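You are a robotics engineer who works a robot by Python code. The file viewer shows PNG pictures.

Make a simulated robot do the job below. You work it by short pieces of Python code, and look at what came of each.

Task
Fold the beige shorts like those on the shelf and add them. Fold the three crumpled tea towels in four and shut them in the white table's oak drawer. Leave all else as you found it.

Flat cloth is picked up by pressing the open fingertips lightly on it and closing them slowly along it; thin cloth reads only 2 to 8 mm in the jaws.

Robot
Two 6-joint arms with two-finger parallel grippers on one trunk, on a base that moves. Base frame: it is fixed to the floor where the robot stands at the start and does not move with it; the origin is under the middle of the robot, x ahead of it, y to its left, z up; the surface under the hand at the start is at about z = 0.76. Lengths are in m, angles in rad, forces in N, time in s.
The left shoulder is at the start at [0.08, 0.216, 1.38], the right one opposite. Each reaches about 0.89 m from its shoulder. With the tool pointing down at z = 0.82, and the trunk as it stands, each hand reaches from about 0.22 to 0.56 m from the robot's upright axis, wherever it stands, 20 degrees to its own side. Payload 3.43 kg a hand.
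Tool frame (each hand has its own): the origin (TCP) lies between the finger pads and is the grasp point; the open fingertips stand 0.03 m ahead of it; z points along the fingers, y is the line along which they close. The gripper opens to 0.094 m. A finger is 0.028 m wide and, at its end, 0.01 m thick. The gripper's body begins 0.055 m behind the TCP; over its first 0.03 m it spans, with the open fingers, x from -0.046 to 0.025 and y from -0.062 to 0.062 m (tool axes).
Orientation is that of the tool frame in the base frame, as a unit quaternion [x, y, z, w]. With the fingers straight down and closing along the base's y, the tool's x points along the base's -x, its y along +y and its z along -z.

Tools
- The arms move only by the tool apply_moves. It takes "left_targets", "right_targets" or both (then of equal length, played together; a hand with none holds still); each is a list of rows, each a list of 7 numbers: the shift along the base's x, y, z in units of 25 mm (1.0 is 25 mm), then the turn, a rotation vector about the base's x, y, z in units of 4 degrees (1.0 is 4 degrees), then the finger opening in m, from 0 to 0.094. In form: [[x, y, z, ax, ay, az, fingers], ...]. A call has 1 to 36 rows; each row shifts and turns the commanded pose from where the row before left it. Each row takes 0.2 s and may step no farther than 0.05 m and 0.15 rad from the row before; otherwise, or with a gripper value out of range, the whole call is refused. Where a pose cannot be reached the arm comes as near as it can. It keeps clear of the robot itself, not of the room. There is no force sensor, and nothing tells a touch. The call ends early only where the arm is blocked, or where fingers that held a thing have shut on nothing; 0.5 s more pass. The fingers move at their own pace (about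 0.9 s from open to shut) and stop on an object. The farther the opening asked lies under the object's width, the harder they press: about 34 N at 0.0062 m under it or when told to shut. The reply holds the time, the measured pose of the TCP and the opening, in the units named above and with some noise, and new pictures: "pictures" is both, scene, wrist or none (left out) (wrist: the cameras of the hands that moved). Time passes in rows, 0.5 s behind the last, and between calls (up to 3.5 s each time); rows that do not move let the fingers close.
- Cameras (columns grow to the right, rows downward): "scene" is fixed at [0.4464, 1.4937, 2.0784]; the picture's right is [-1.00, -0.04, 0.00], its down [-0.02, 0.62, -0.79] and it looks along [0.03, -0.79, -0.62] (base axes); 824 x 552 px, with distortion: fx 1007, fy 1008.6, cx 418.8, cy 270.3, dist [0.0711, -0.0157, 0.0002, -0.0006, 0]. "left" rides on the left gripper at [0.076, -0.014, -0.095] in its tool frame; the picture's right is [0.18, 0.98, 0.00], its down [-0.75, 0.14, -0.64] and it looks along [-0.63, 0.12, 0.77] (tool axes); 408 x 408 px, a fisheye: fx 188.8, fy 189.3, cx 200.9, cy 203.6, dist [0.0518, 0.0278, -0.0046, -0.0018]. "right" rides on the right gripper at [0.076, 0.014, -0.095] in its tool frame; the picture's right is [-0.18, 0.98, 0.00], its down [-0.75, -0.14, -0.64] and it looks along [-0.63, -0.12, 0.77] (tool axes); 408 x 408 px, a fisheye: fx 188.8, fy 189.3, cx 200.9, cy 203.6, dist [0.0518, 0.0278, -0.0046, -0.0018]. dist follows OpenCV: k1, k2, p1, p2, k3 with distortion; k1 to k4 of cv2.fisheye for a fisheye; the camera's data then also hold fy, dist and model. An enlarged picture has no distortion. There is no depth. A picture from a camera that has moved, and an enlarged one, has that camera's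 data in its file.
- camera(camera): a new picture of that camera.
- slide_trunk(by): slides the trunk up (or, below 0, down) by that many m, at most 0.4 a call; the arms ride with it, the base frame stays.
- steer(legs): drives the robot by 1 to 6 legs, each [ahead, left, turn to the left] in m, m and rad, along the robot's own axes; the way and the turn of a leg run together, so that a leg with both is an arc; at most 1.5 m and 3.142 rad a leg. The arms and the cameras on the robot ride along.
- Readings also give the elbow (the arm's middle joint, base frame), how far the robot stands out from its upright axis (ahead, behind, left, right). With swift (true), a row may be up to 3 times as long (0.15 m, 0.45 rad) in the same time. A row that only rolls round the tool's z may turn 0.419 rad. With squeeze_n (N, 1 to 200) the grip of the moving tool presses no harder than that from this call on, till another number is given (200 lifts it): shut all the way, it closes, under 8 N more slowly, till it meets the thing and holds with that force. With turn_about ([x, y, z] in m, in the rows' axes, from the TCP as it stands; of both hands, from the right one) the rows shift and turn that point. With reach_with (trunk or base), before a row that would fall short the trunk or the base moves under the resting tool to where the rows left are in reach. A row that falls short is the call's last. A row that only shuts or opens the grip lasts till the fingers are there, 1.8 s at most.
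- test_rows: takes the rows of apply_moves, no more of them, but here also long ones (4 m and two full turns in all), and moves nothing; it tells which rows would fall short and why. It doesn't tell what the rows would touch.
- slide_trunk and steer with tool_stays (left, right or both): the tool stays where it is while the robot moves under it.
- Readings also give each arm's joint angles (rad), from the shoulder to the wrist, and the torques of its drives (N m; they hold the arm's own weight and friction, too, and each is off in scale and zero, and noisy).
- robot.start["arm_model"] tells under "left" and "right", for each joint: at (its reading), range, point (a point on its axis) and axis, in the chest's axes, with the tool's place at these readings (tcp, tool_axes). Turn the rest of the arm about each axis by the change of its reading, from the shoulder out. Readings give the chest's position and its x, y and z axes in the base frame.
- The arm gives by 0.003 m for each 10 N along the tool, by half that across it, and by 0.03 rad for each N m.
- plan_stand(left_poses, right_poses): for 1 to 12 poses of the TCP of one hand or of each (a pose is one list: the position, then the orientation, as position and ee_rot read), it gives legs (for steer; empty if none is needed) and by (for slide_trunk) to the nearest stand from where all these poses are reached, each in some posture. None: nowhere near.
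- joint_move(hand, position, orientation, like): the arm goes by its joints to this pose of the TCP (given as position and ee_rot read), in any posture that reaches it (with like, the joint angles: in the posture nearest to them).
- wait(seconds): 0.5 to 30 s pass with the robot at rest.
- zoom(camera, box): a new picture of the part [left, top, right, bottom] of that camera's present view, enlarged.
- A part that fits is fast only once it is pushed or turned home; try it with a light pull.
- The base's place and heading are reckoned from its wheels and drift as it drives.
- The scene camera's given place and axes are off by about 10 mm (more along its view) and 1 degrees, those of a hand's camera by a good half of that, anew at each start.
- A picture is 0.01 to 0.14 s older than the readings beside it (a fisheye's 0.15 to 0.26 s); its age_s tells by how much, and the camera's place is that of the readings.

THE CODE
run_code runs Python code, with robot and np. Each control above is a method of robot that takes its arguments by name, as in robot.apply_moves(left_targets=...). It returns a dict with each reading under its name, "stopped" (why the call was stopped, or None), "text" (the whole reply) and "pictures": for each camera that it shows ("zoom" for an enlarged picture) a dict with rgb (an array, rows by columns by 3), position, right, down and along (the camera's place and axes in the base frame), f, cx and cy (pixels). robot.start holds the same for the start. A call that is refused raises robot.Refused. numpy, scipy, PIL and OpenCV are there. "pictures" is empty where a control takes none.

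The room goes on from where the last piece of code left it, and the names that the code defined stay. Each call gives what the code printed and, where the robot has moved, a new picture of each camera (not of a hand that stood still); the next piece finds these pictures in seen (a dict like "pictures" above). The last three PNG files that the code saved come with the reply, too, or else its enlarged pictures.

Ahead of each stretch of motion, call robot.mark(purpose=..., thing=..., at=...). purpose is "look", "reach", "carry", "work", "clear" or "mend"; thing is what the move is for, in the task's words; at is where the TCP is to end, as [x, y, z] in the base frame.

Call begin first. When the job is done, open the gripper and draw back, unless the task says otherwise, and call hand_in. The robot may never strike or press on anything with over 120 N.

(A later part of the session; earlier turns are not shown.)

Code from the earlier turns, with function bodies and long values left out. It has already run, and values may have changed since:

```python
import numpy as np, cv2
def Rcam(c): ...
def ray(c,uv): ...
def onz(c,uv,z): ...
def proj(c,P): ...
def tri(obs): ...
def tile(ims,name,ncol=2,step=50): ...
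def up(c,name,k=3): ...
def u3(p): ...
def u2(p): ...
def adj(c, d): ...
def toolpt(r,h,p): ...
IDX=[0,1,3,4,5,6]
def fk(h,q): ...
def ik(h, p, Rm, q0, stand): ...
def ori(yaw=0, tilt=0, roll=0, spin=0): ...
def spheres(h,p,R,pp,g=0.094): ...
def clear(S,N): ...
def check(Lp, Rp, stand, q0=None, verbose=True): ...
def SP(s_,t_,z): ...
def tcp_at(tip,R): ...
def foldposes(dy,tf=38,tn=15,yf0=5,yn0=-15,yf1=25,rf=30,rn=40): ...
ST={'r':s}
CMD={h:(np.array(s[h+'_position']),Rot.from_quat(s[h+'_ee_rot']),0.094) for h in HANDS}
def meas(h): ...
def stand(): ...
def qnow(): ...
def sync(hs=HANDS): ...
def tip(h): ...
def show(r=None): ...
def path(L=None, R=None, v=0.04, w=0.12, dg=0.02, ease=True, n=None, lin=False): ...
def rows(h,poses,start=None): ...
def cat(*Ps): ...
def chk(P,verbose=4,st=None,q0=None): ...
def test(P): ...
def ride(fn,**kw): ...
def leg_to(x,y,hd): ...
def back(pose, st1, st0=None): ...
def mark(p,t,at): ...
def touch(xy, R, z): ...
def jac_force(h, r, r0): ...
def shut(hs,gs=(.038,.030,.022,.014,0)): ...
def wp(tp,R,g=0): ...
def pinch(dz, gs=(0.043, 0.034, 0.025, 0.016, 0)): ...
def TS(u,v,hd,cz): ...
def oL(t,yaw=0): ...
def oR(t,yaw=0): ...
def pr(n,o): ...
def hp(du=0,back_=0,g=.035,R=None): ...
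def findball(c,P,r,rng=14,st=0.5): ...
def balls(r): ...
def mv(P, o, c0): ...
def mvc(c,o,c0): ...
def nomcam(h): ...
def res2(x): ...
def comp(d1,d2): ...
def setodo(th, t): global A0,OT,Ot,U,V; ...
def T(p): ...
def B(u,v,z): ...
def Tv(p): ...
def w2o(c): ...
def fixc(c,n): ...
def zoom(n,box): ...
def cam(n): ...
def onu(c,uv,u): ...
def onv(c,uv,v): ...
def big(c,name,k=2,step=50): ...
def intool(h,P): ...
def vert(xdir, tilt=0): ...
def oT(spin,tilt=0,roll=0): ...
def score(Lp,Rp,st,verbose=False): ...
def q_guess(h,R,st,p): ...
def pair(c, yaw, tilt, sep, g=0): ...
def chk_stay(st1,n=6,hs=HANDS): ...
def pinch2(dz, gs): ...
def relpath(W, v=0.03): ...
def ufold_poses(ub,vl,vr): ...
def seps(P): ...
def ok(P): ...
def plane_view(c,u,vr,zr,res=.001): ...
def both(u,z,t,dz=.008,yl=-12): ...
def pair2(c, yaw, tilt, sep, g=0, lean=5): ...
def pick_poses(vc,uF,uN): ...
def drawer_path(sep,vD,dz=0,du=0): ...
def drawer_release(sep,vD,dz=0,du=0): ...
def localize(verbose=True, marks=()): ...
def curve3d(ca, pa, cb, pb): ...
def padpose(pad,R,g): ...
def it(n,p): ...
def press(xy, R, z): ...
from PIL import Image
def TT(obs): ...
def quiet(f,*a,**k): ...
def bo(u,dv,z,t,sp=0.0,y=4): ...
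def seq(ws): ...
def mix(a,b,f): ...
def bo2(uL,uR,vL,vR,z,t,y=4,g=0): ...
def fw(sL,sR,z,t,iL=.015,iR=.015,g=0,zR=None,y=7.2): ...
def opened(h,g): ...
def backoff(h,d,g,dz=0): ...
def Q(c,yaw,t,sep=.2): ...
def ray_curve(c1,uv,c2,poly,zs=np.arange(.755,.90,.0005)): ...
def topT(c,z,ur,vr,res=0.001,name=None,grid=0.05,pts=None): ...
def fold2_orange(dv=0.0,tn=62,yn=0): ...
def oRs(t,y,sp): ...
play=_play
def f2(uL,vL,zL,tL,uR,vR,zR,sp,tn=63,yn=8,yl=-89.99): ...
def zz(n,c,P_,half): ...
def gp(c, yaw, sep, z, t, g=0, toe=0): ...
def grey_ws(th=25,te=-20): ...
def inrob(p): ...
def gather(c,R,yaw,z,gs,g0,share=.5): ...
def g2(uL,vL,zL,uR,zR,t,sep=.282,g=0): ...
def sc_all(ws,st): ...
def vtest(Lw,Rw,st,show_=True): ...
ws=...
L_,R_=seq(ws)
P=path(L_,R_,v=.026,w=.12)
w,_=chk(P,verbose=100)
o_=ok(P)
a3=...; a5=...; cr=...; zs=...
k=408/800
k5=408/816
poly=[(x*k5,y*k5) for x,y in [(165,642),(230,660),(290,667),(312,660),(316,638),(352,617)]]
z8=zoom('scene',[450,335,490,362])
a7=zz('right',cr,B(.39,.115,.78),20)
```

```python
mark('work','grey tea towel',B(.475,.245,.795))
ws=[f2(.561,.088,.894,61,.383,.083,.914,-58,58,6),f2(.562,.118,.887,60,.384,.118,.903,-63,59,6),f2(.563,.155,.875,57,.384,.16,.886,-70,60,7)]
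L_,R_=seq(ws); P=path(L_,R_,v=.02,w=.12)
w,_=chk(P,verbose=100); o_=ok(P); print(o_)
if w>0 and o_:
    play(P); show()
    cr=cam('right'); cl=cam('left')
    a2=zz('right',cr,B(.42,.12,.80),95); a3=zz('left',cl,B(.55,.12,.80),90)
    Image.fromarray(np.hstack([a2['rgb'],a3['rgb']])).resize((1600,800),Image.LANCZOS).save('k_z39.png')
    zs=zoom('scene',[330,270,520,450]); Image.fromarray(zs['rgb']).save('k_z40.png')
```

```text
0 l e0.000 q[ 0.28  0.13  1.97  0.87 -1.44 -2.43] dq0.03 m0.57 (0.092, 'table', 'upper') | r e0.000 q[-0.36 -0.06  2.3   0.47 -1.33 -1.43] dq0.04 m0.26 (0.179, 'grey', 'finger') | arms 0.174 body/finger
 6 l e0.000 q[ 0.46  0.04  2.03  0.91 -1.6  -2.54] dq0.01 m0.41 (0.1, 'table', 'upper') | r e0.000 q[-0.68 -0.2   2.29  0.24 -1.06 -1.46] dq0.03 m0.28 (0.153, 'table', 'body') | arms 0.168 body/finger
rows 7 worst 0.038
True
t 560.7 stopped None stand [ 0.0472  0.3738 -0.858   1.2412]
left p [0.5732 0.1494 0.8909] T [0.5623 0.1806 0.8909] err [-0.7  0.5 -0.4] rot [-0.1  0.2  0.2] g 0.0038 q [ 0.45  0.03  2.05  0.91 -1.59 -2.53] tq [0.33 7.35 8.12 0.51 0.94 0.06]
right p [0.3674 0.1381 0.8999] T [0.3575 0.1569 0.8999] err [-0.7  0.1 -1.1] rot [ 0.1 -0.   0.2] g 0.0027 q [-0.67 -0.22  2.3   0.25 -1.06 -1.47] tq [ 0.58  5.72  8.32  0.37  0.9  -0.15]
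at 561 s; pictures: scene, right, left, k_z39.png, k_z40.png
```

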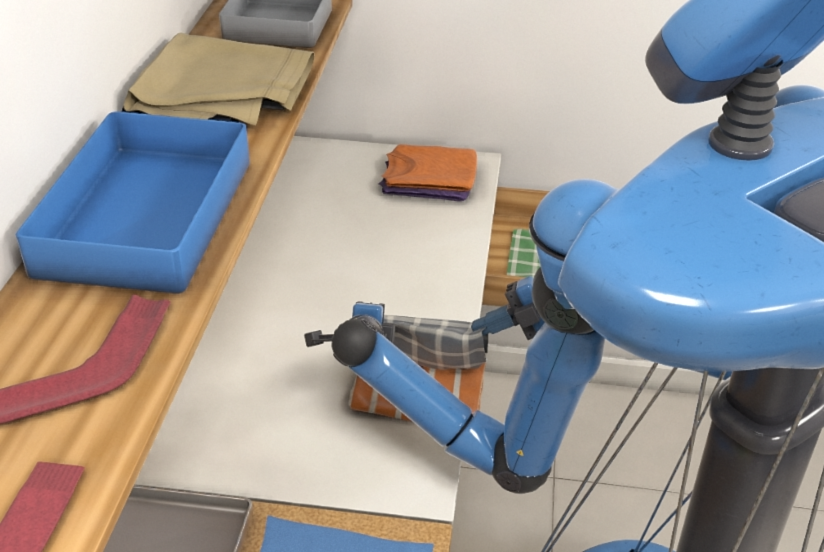

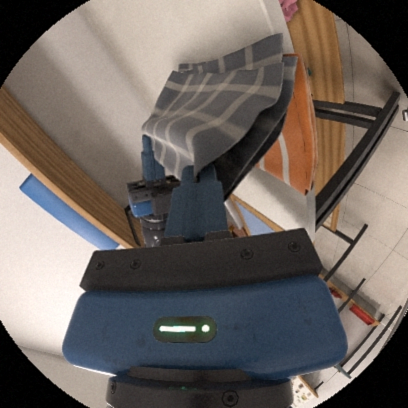

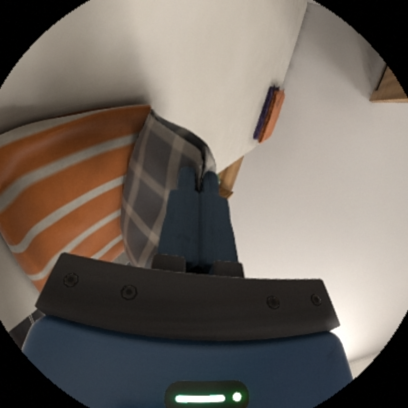

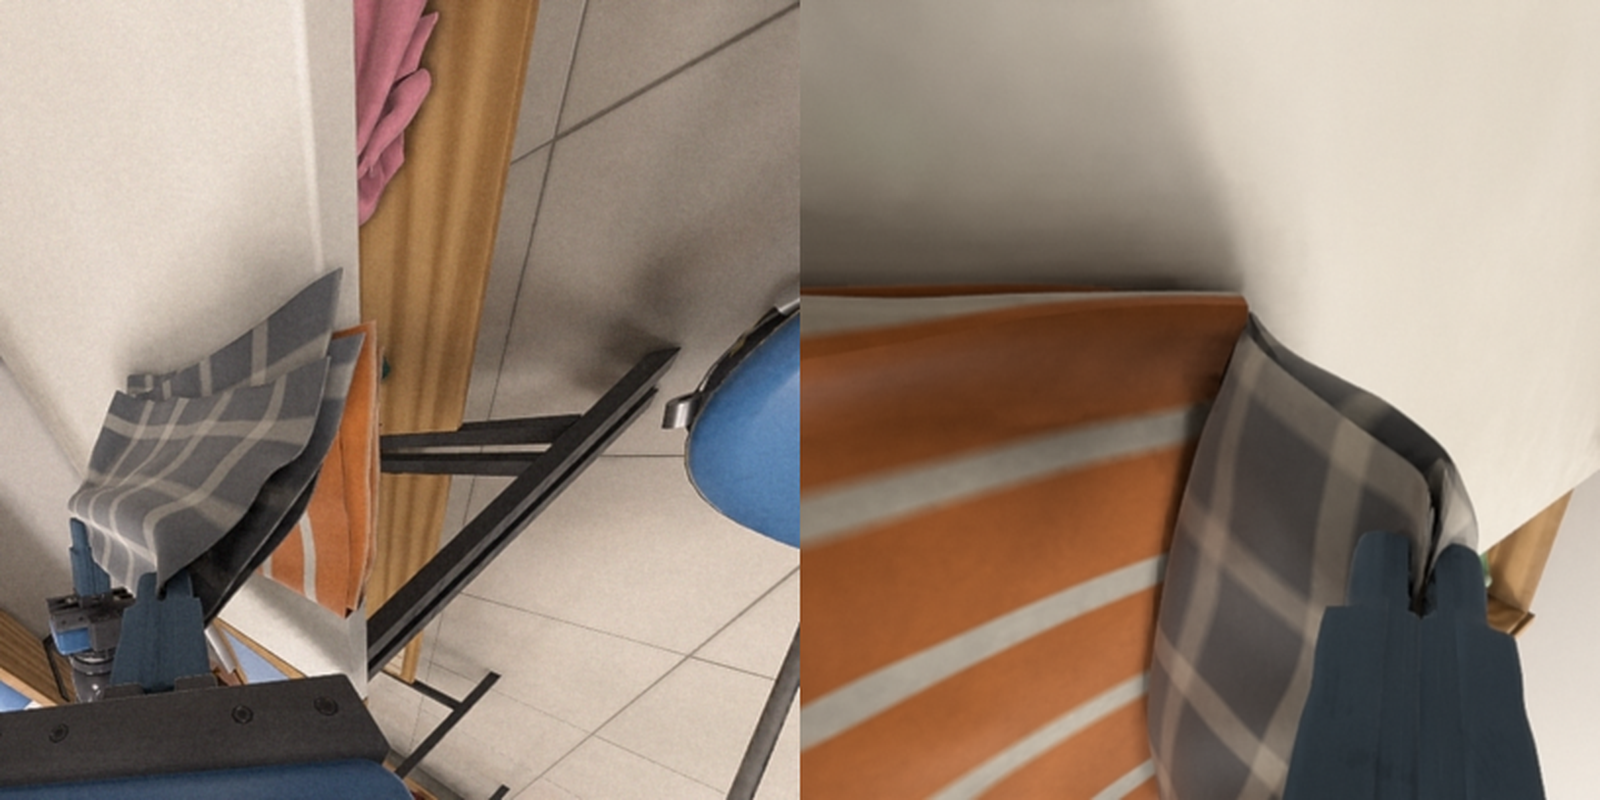

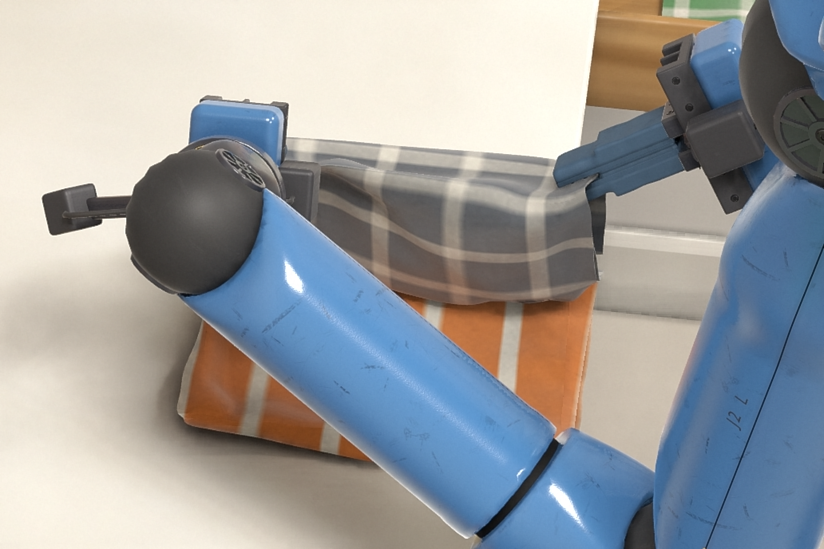

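```python
ws=[f2(.564,.195,.850,52,.384,.203,.856,-80,62,8,-89),f2(.565,.224,.821,49,.384,.234,.825,-89,63,9,-88),f2(.565,.238,.799,47,.384,.249,.801,-94,64,10,-87)]
L_,R_=seq(ws); P=path(L_,R_,v=.02,w=.12)
w,_=chk(P,verbose=100); o_=ok(P); print(o_)
if w>0 and o_:
    play(P); show()
    cr=cam('right'); cl=cam('left')
    a5=zz('right',cr,B(.40,.18,.79),110); a6=zz('left',cl,B(.56,.2,.79),80)
    Image.fromarray(np.hstack([a5['rgb'],a6['rgb']])).resize((1600,800),Image.LANCZOS).save('k_z41.png')
    z7=zoom('scene',[355,335,495,428]); Image.fromarray(z7['rgb']).resize((1236,821),Image.LANCZOS).save('k_z42.png')
```

```text
0 l e0.000 q[ 0.48  0.04  2.04  0.91 -1.61 -2.55] dq0.02 m0.40 (0.101, 'table', 'upper') | r e0.000 q[-0.7  -0.21  2.28  0.22 -1.04 -1.47] dq0.03 m0.29 (0.149, 'table', 'body') | arms 0.167 body/finger
 7 l e0.000 q[ 0.62 -0.05  2.    0.8  -1.67 -2.72] dq0.01 m0.29 (0.052, 'table', 'body') | r e0.000 q[-0.98 -0.28  2.03 -0.02 -0.64 -1.62] dq0.03 m0.53 (0.073, 'table', 'finger') | arms 0.129 upper/body
rows 8 worst 0.043
True
t 563.2 stopped None stand [ 0.0472  0.3738 -0.858   1.2412]
left p [0.5783 0.2285 0.8192] T [0.5626 0.2599 0.8192] err [-1.3  0.  -0.3] rot [-0.2  0.2 -0.2] g 0.0038 q [ 0.62 -0.07  2.01  0.8  -1.66 -2.71] tq [0.66 6.24 9.11 0.5  0.67 0.13]
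right p [0.3726 0.2253 0.8137] T [0.3575 0.2443 0.8137] err [ 0.  -0.  -0.5] rot [ 0.1 -0.1  0. ] g 0.0027 q [-0.98 -0.29  2.04 -0.01 -0.63 -1.63] tq [ 0.06  4.68  8.68  0.14  0.96 -0.12]
at 563 s; pictures: scene, right, left, k_z41.png, k_z42.png
```

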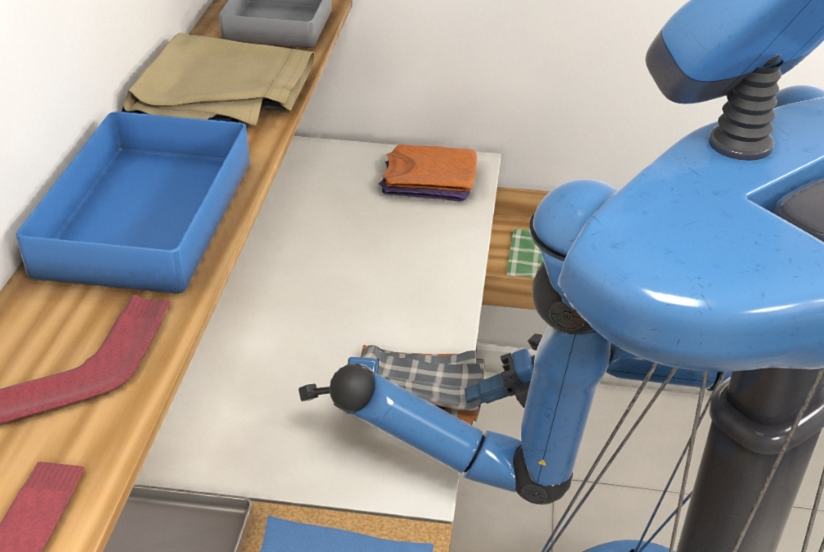

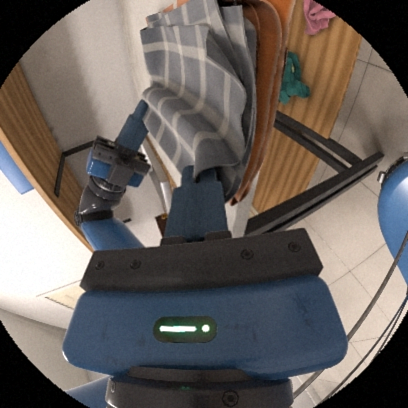

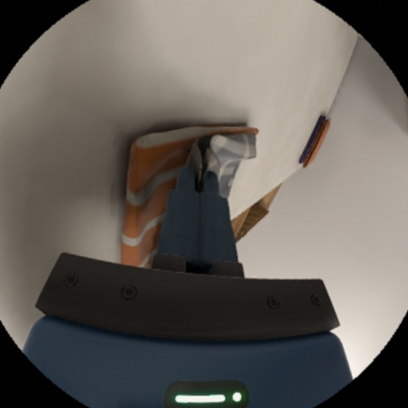

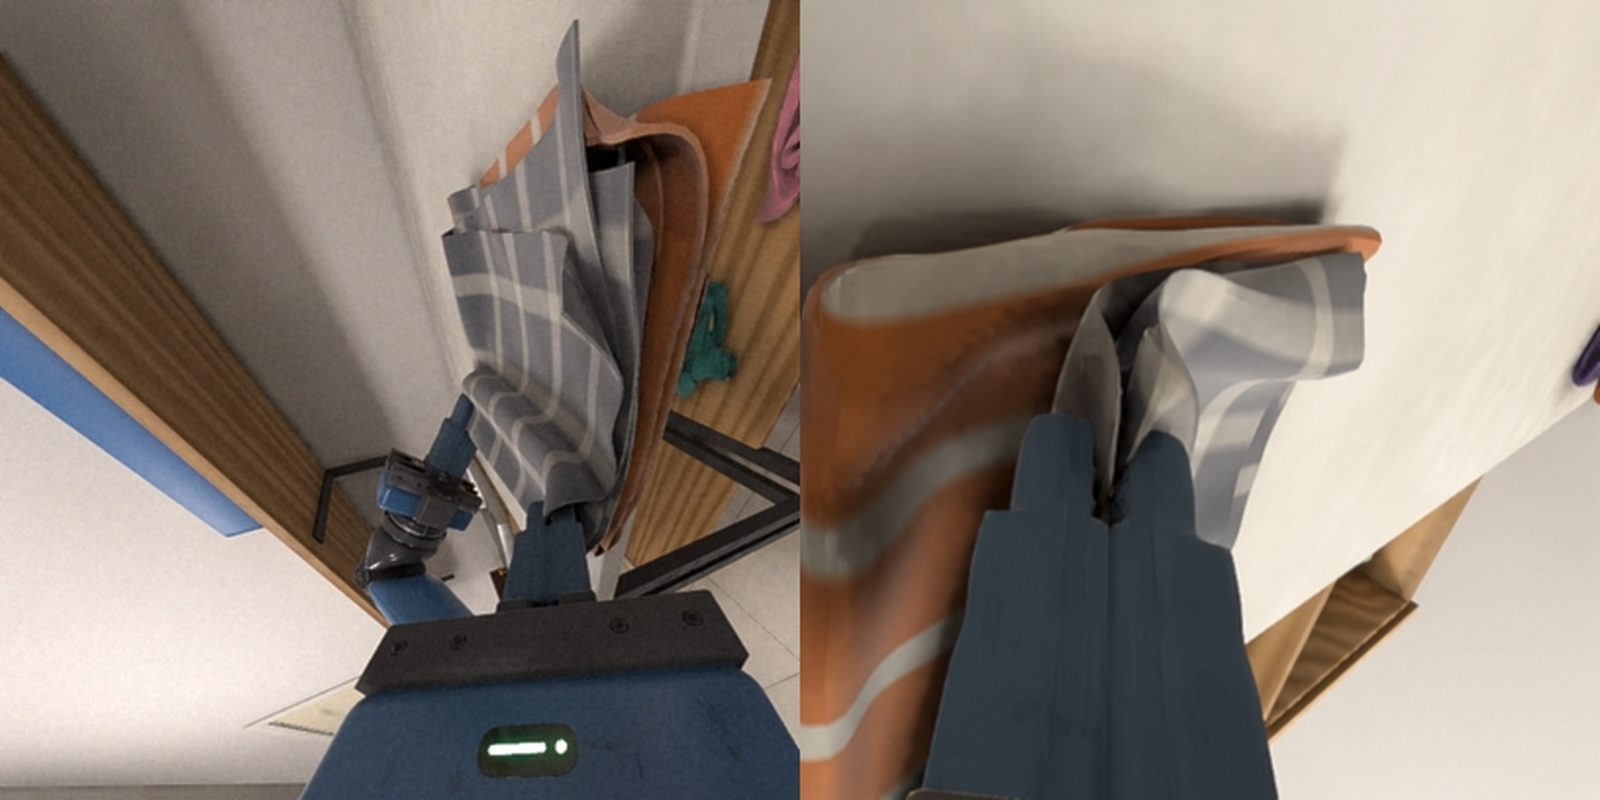

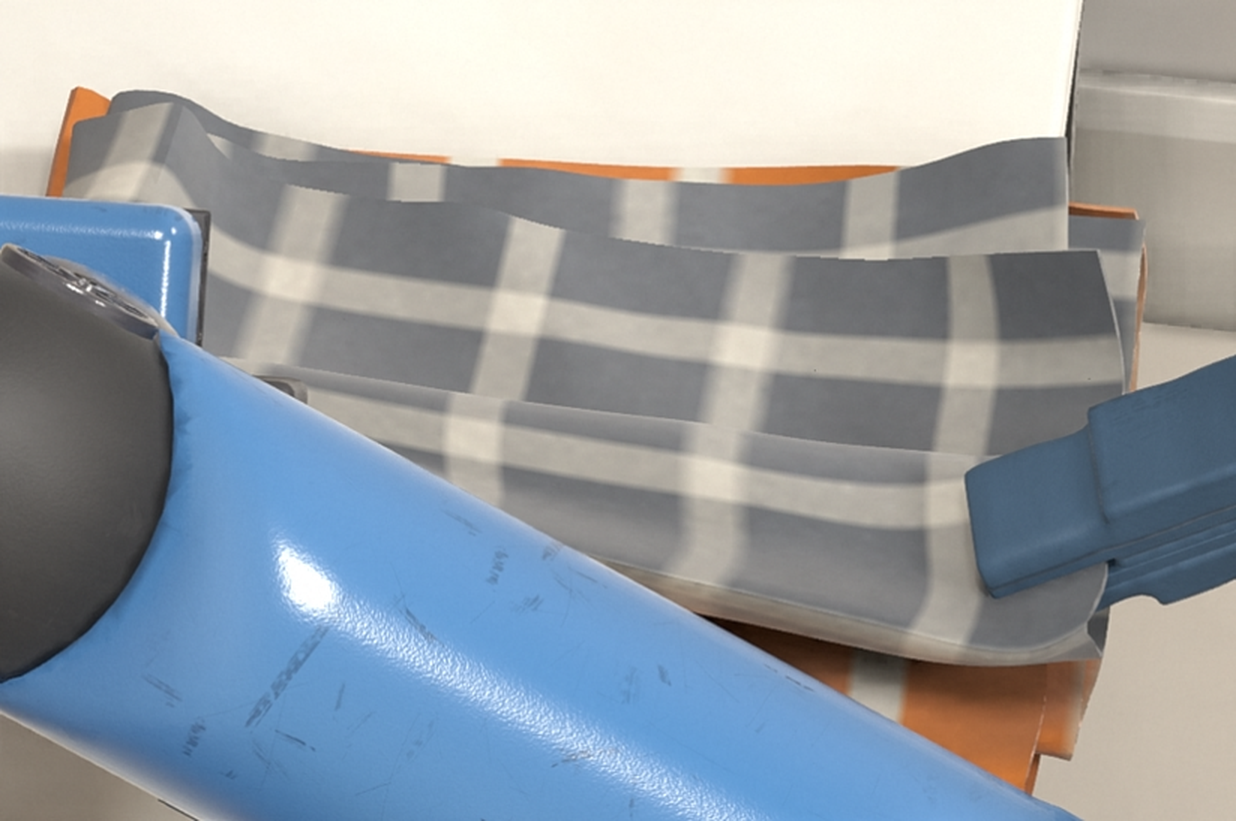

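```python
mark('clear','grey tea towel',B(.51,.24,.86))
L_=[backoff('left',.035,.016),wp(B(.535,.262,.855),oL(42,-80),.016)]
R_=[wp(B(.343,.240,.803),oRs(63,12,-92),.012),wp(B(.315,.205,.81),oR(62,10),.02)]
Pt=path(L_,R_,v=.022)
w,_=chk(Pt,verbose=100); o_=ok(Pt); print(o_)
if w>0 and o_:
    play({'left':[opened('left',.016)],'right':[opened('right',.012)]})
    P=path(L_,R_,v=.022); play(P); show()
    cr=cam('right'); cl=cam('left')
    a5=zz('right',cr,B(.40,.20,.78),100); a6=zz('left',cl,B(.52,.2,.78),100)
    Image.fromarray(np.hstack([a5['rgb'],a6['rgb']])).resize((1600,800),Image.LANCZOS).save('k_z43.png')
    z7=zoom('scene',[345,335,495,435]); Image.fromarray(z7['rgb']).resize((1236,824),Image.LANCZOS).save('k_z44.png')
```

```text
0 l e0.000 q[ 0.64 -0.05  2.01  0.81 -1.69 -2.72] dq0.03 m0.28 (0.056, 'table', 'body') | r e0.000 q[-0.98 -0.3   2.05 -0.   -0.64 -1.63] dq0.01 m0.51 (0.078, 'table', 'finger') | arms 0.130 upper/body
 5 l e0.000 q[ 0.62 -0.11  2.29  0.7  -1.81 -2.48] dq0.04 m0.20 (0.117, 'table', 'body') | r e0.000 q[-0.82 -0.48  2.22  0.22 -0.68 -1.81] dq0.04 m0.35 (0.129, 'table', 'finger') | arms 0.175 upper/body
rows 6 worst 0.029
True
t 565.7 stopped None stand [ 0.0472  0.3738 -0.858   1.2412]
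left p [0.5475 0.2523 0.8773] T [0.5304 0.2818 0.8773] err [-1.1  0.1  0. ] rot [-0.3  0.  -0.1] g 0.0158 q [ 0.61 -0.13  2.31  0.7  -1.8  -2.48] tq [0.83 4.45 7.48 0.43 0.48 0.03]
right p [0.301  0.1857 0.824 ] T [0.2884 0.2004 0.824 ] err [-0.5  0.1 -0.1] rot [0.2 0.1 0.3] g 0.0187 q [-0.8  -0.49  2.23  0.24 -0.68 -1.84] tq [-0.34  1.1   8.41  0.19  1.07 -0.03]
at 566 s; pictures: scene, right, left, k_z43.png, k_z44.png
```

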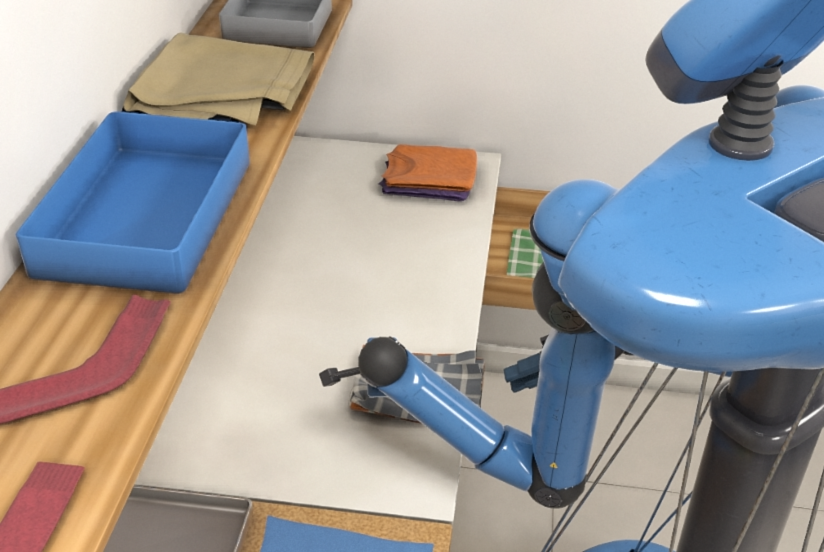

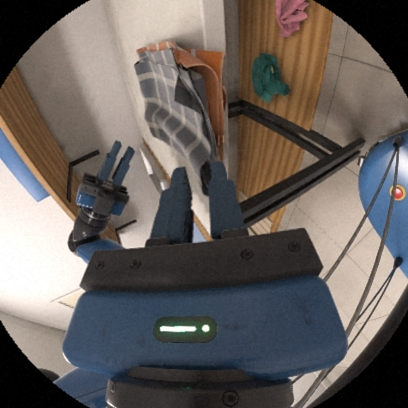

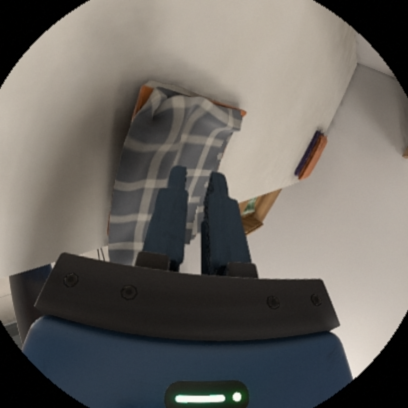

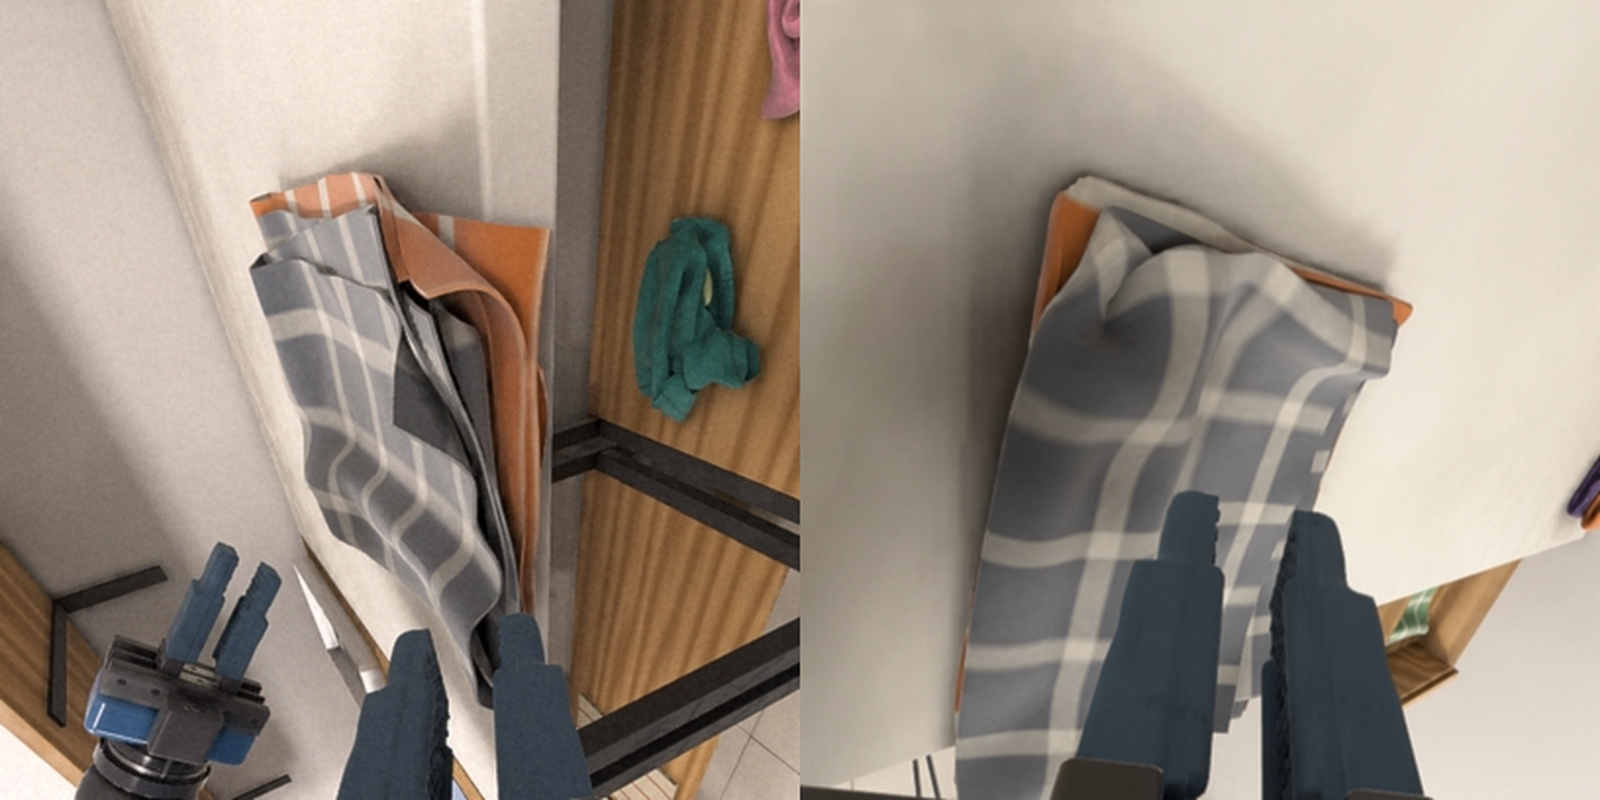

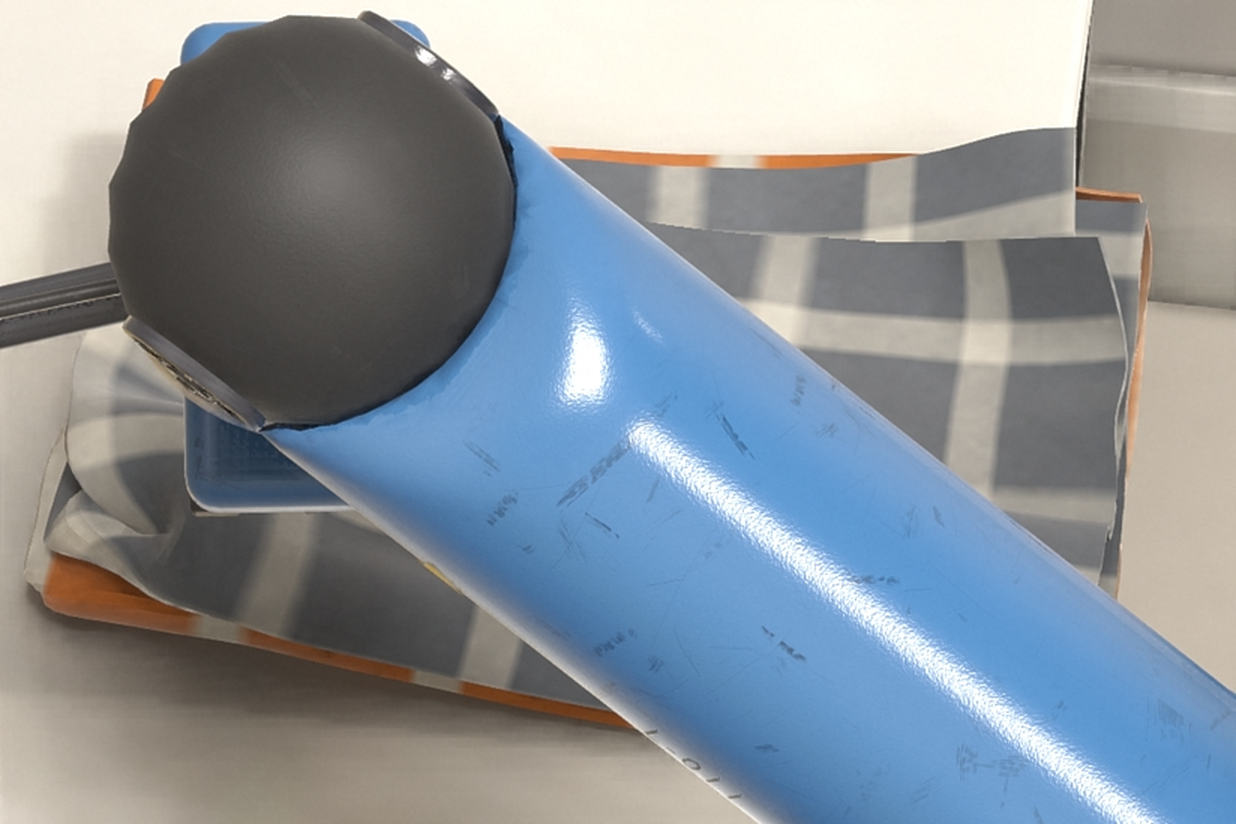

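```python
a=topT(cl,.785,(.33,.64),(.07,.33),res=.0004); b=topT(z7,.785,(.33,.64),(.07,.33),res=.0004)
Image.fromarray(np.hstack([a,b])).save('k_t17.png')
k5=408/800; k7=z7['rgb'].shape[1]/1236
for nm,p5,p7 in [('top near',(393,427),(1098,238)),('2nd near',(378,208),(1075,128)),('3rd near',(438,305),(1143,203))]:
    print(nm,TT([(a5,(p5[0]*k5,p5[1]*k5)),(z7,(p7[0]*k7,p7[1]*k7))]))
for nm,p6,p7 in [('pucker low',(1105,318),(163,535)),('grey far-left corner',(1108,207),(47,540)),('orange corner',(1062,192),(45,600))]:
    print(nm,TT([(a6,((p6[0]-800)*k5,p6[1]*k5)),(z7,(p7[0]*k7,p7[1]*k7))]))
a8=zz('right',cr,B(.37,.20,.775),55); Image.fromarray(a8['rgb']).resize((1000,1000),Image.LANCZOS).save('k_z45.png')
a9=zz('left',cl,B(.57,.22,.785),45); Image.fromarray(a9['rgb']).resize((900,900),Image.LANCZOS).save('k_z46.png')
```

```text
top near (array([0.3706, 0.1562, 0.8003]), array([0.0008, 0.0008]))
2nd near (array([0.3795, 0.1091, 0.7898]), array([0.0008, 0.0008]))
3rd near (array([0.3617, 0.1277, 0.785 ]), array([0.0016, 0.0016]))
pucker low (array([0.5652, 0.2658, 0.7861]), array([0.0011, 0.0011]))
grey far-left corner (array([0.59  , 0.2702, 0.7858]), array([0.001, 0.001]))
orange corner (array([0.5895, 0.276 , 0.7734]), array([0.0008, 0.0008]))
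at 566 s; pictures: k_t17.png, k_z45.png, k_z46.png
```

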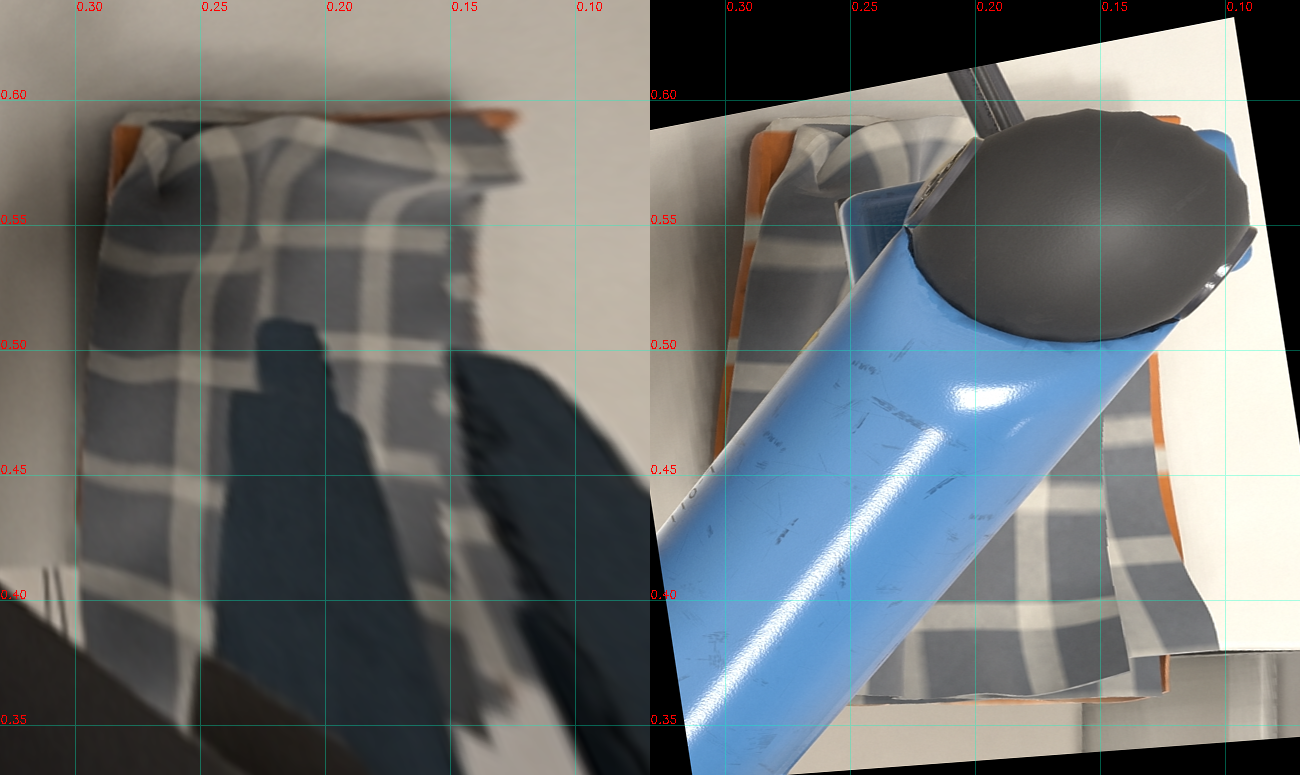

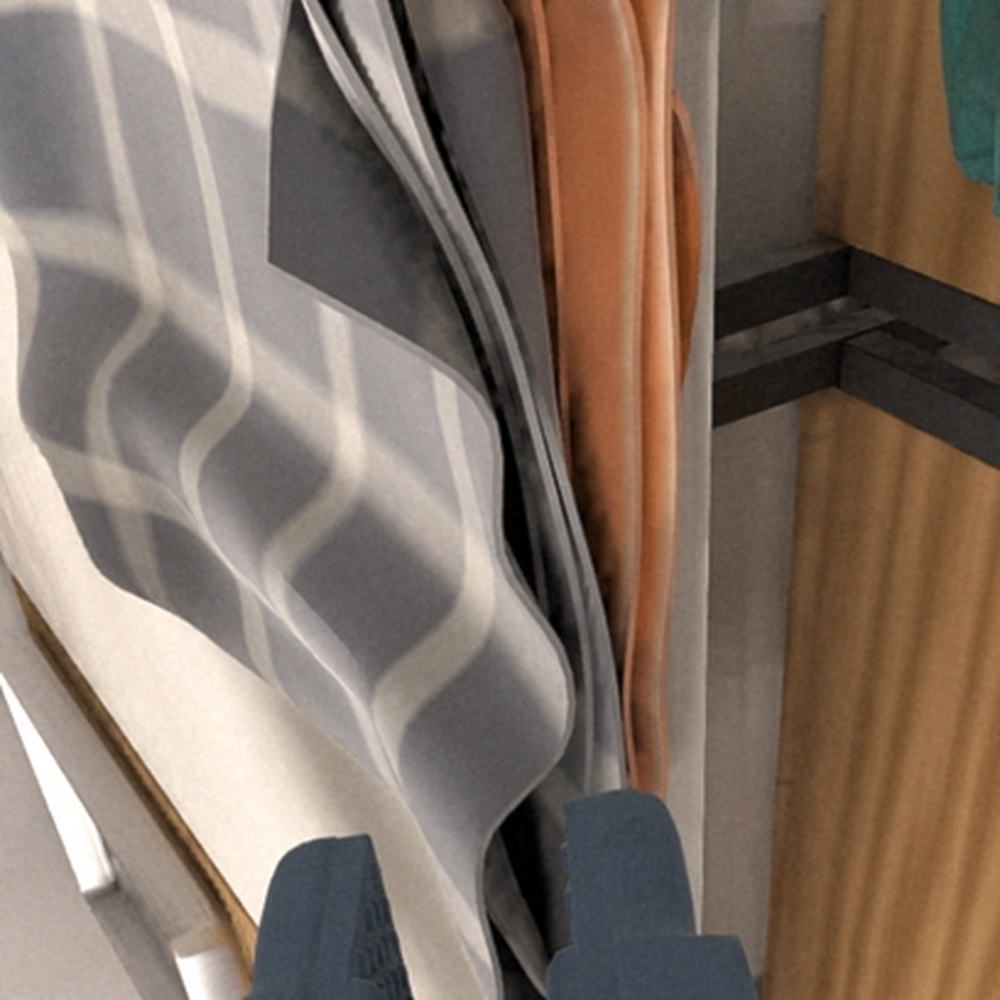

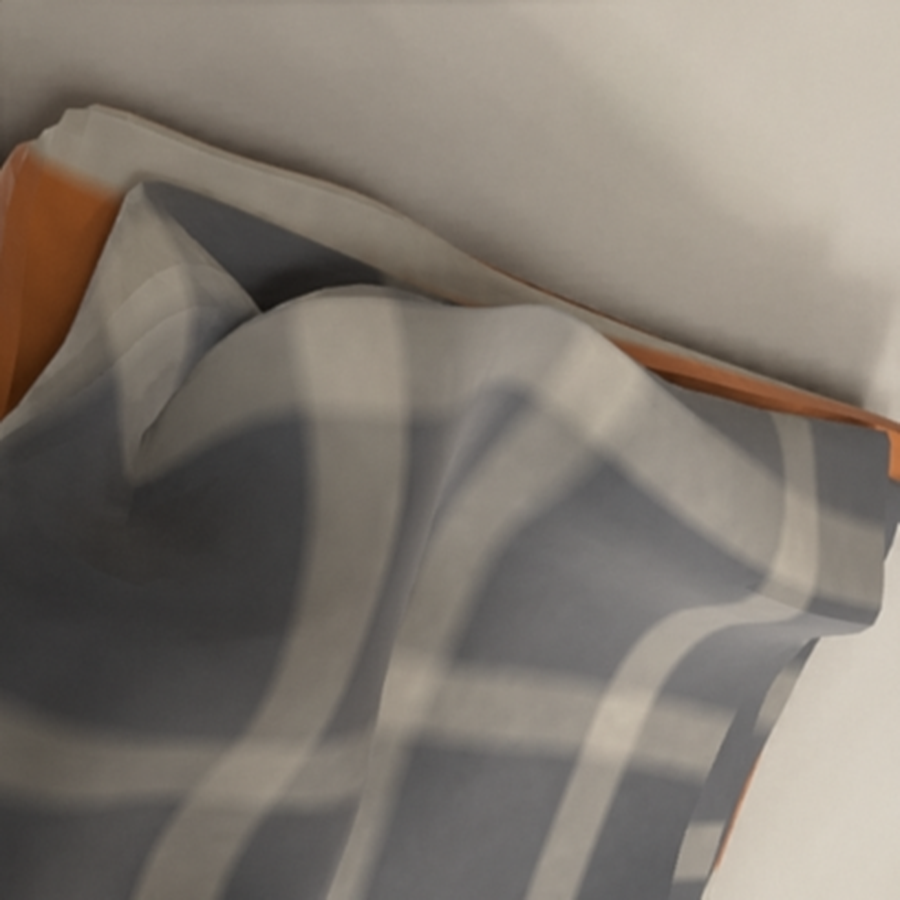

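```python
RP=oL(36,-72)
def pr(u,v,z,R=None,g=0): 
    R=R or RP; return (press(B(u,v,0)[:2],R,z),R,g)
L_=[pr(.503,.222,.81),pr(.497,.208,.78),pr(.497,.208,.7688)]
P=path(L_,None,v=[.025,.02,.007],dg=.012)
w,_=chk(P,verbose=2); o_=ok(P); print(o_)
if w>0 and o_:
    mark('work','orange and grey tea towels',pr(.475,.208,.7688)[0])
    play(P); show()
    cr=cam('right'); cl=cam('left')
    a5=zz('right',cr,B(.42,.20,.78),100); a6=zz('left',cl,B(.52,.2,.78),130)
    Image.fromarray(np.hstack([a5['rgb'],a6['rgb']])).resize((1600,800),Image.LANCZOS).save('k_z47.png')
```

```text
0 l e0.000 q[ 0.57 -0.13  2.3   0.66 -1.78 -2.45] dq0.04 m0.23 (0.114, 'table', 'body') | r e0.000 q[-0.82 -0.48  2.22  0.22 -0.68 -1.82] dq0.03 m0.35 (0.129, 'table', 'finger') | arms 0.176 upper/body
 2 l e0.000 q[ 0.38 -0.19  2.31  0.49 -1.65 -2.29] dq0.10 m0.26 (0.095, 'table', 'body') | r e0.000 q[-0.82 -0.48  2.22  0.22 -0.68 -1.82] dq0.00 m0.35 (0.129, 'table', 'finger') | arms 0.169 body/finger
 4 l e0.000 q[ 0.26 -0.22  2.23  0.4  -1.52 -2.21] dq0.07 m0.33 (0.064, 'table', 'body') | r e0.000 q[-0.82 -0.48  2.22  0.22 -0.68 -1.82] dq0.00 m0.35 (0.129, 'table', 'finger') | arms 0.138 body/finger
 6 l e0.000 q[ 0.26 -0.24  2.19  0.4  -1.46 -2.23] dq0.02 m0.38 (0.047, 'table', 'body') | r e0.000 q[-0.82 -0.48  2.22  0.22 -0.68 -1.82] dq0.00 m0.35 (0.129, 'table', 'finger') | arms 0.133 body/finger
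 7 l e0.000 q[ 0.26 -0.24  2.19  0.4  -1.46 -2.23] dq0.00 m0.38 (0.045, 'table', 'body') | r e0.000 q[-0.82 -0.48  2.22  0.22 -0.68 -1.82] dq0.00 m0.35 (0.129, 'table', 'finger') | arms 0.133 body/finger
rows 8 worst 0.034
True
t 567.5 stopped None stand [ 0.0472  0.3738 -0.858   1.2412]
left p [0.5063 0.1908 0.7977] T [0.493  0.2179 0.7977] err [-0.8  0.   0.3] rot [ 0.1 -0.2 -0.2] g 0.0 q [ 0.24 -0.25  2.2   0.39 -1.45 -2.22] tq [0.7  2.95 9.1  0.2  0.58 0.04]
right p [0.3012 0.1858 0.8239] T [0.2886 0.2006 0.8239] err [-0.3  0.2 -0.2] rot [0.1 0.1 0.2] g 0.0187 q [-0.81 -0.49  2.23  0.24 -0.68 -1.84] tq [ 0.06  1.26  8.13  0.28  1.06 -0.11]
at 568 s; pictures: scene, left, k_z47.png
```

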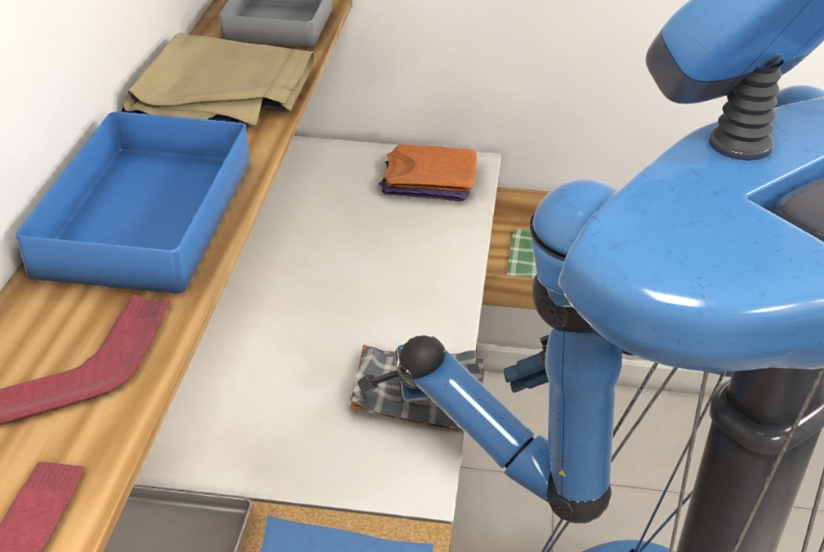

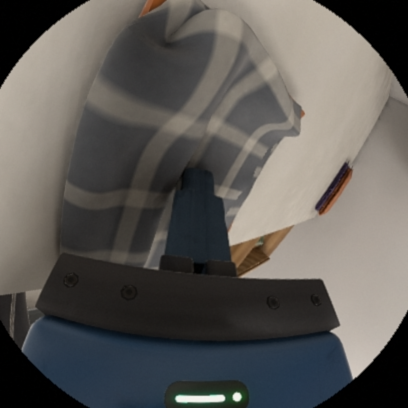

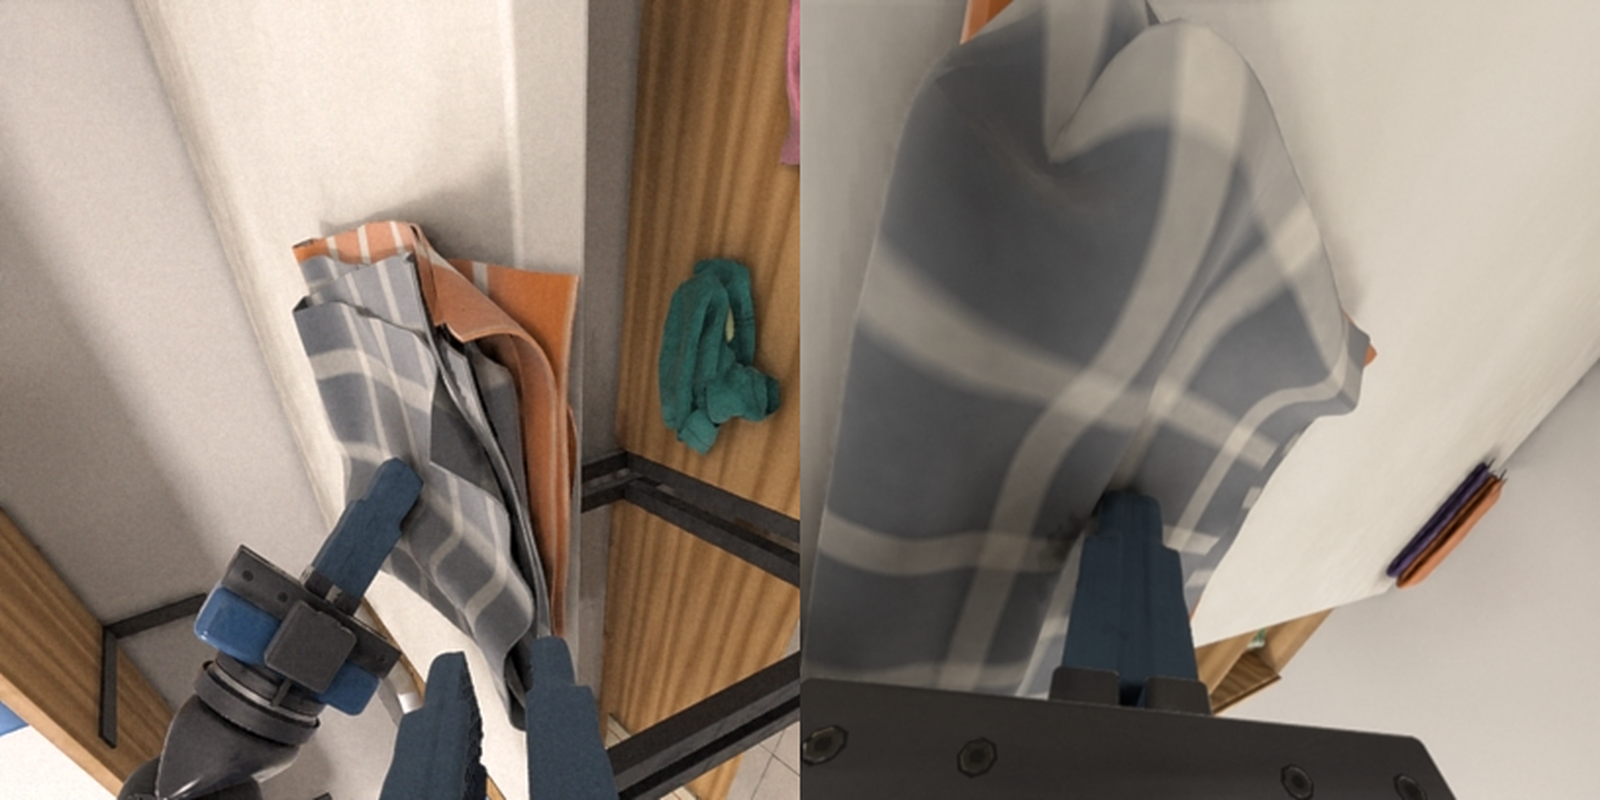

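```python
zp=.7664
play({'left':[pr(.497,.208,zp)]}); e=(meas('left')[0]-CMD['left'][0])[2]*1000; print('err',e, np.array(ST['r']['left_joint torques'])[IDX])
if e<0.8:
    zp=.7649; play({'left':[pr(.497,.208,zp)]}); e=(meas('left')[0]-CMD['left'][0])[2]*1000; print('err',e)
if e>=0.8:
    P=path([pr(.473,.208,zp)],None,v=.007); w,_=chk(P,verbose=100)
    if w>0 and ok(P): play(P)
show()
cr=cam('right'); cl=cam('left')
a5=zz('right',cr,B(.40,.20,.78),100); a6=zz('left',cl,B(.52,.2,.78),130)
Image.fromarray(np.hstack([a5['rgb'],a6['rgb']])).resize((1600,800),Image.LANCZOS).save('k_z48.png')
z7=zoom('scene',[345,335,505,440]); topT(z7,.78,(.31,.63),(.07,.33),res=.0004,name='k_t18.png')
```

```text
err 1.5388466324965933 [1.12 2.13 6.94 0.15 0.34 0.03]
 0 l e0.000 q[ 0.25 -0.25  2.18  0.4  -1.45 -2.23] dq0.01 m0.38 (0.043, 'table', 'body') | r e0.000 q[-0.82 -0.48  2.22  0.22 -0.68 -1.82] dq0.02 m0.35 (0.129, 'table', 'finger') | arms 0.130 body/finger
 4 l e0.000 q[ 0.2  -0.3   2.23  0.37 -1.42 -2.19] dq0.01 m0.34 (0.043, 'table', 'body') | r e0.000 q[-0.82 -0.48  2.22  0.22 -0.68 -1.82] dq0.00 m0.35 (0.129, 'table', 'finger') | arms 0.110 body/finger
rows 5 worst 0.043
t 569.6 stopped None stand [ 0.0472  0.3738 -0.858   1.2412]
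left p [0.4831 0.1925 0.7964] T [0.4697 0.2182 0.7964] err [-0.   0.3  1.4] rot [-0.1 -0.  -0.2] g 0.0 q [ 0.19 -0.3   2.24  0.37 -1.42 -2.18] tq [-0.14  0.97  7.2   0.12  0.    0.1 ]
right p [0.3011 0.1859 0.8239] T [0.2885 0.2006 0.8239] err [-0.4  0.3 -0.2] rot [0.1 0.1 0.2] g 0.0187 q [-0.81 -0.49  2.23  0.24 -0.68 -1.84] tq [ 0.18  1.18  8.3   0.25  1.08 -0.12]
at 570 s; pictures: scene, left, k_z48.png, k_t18.png
```

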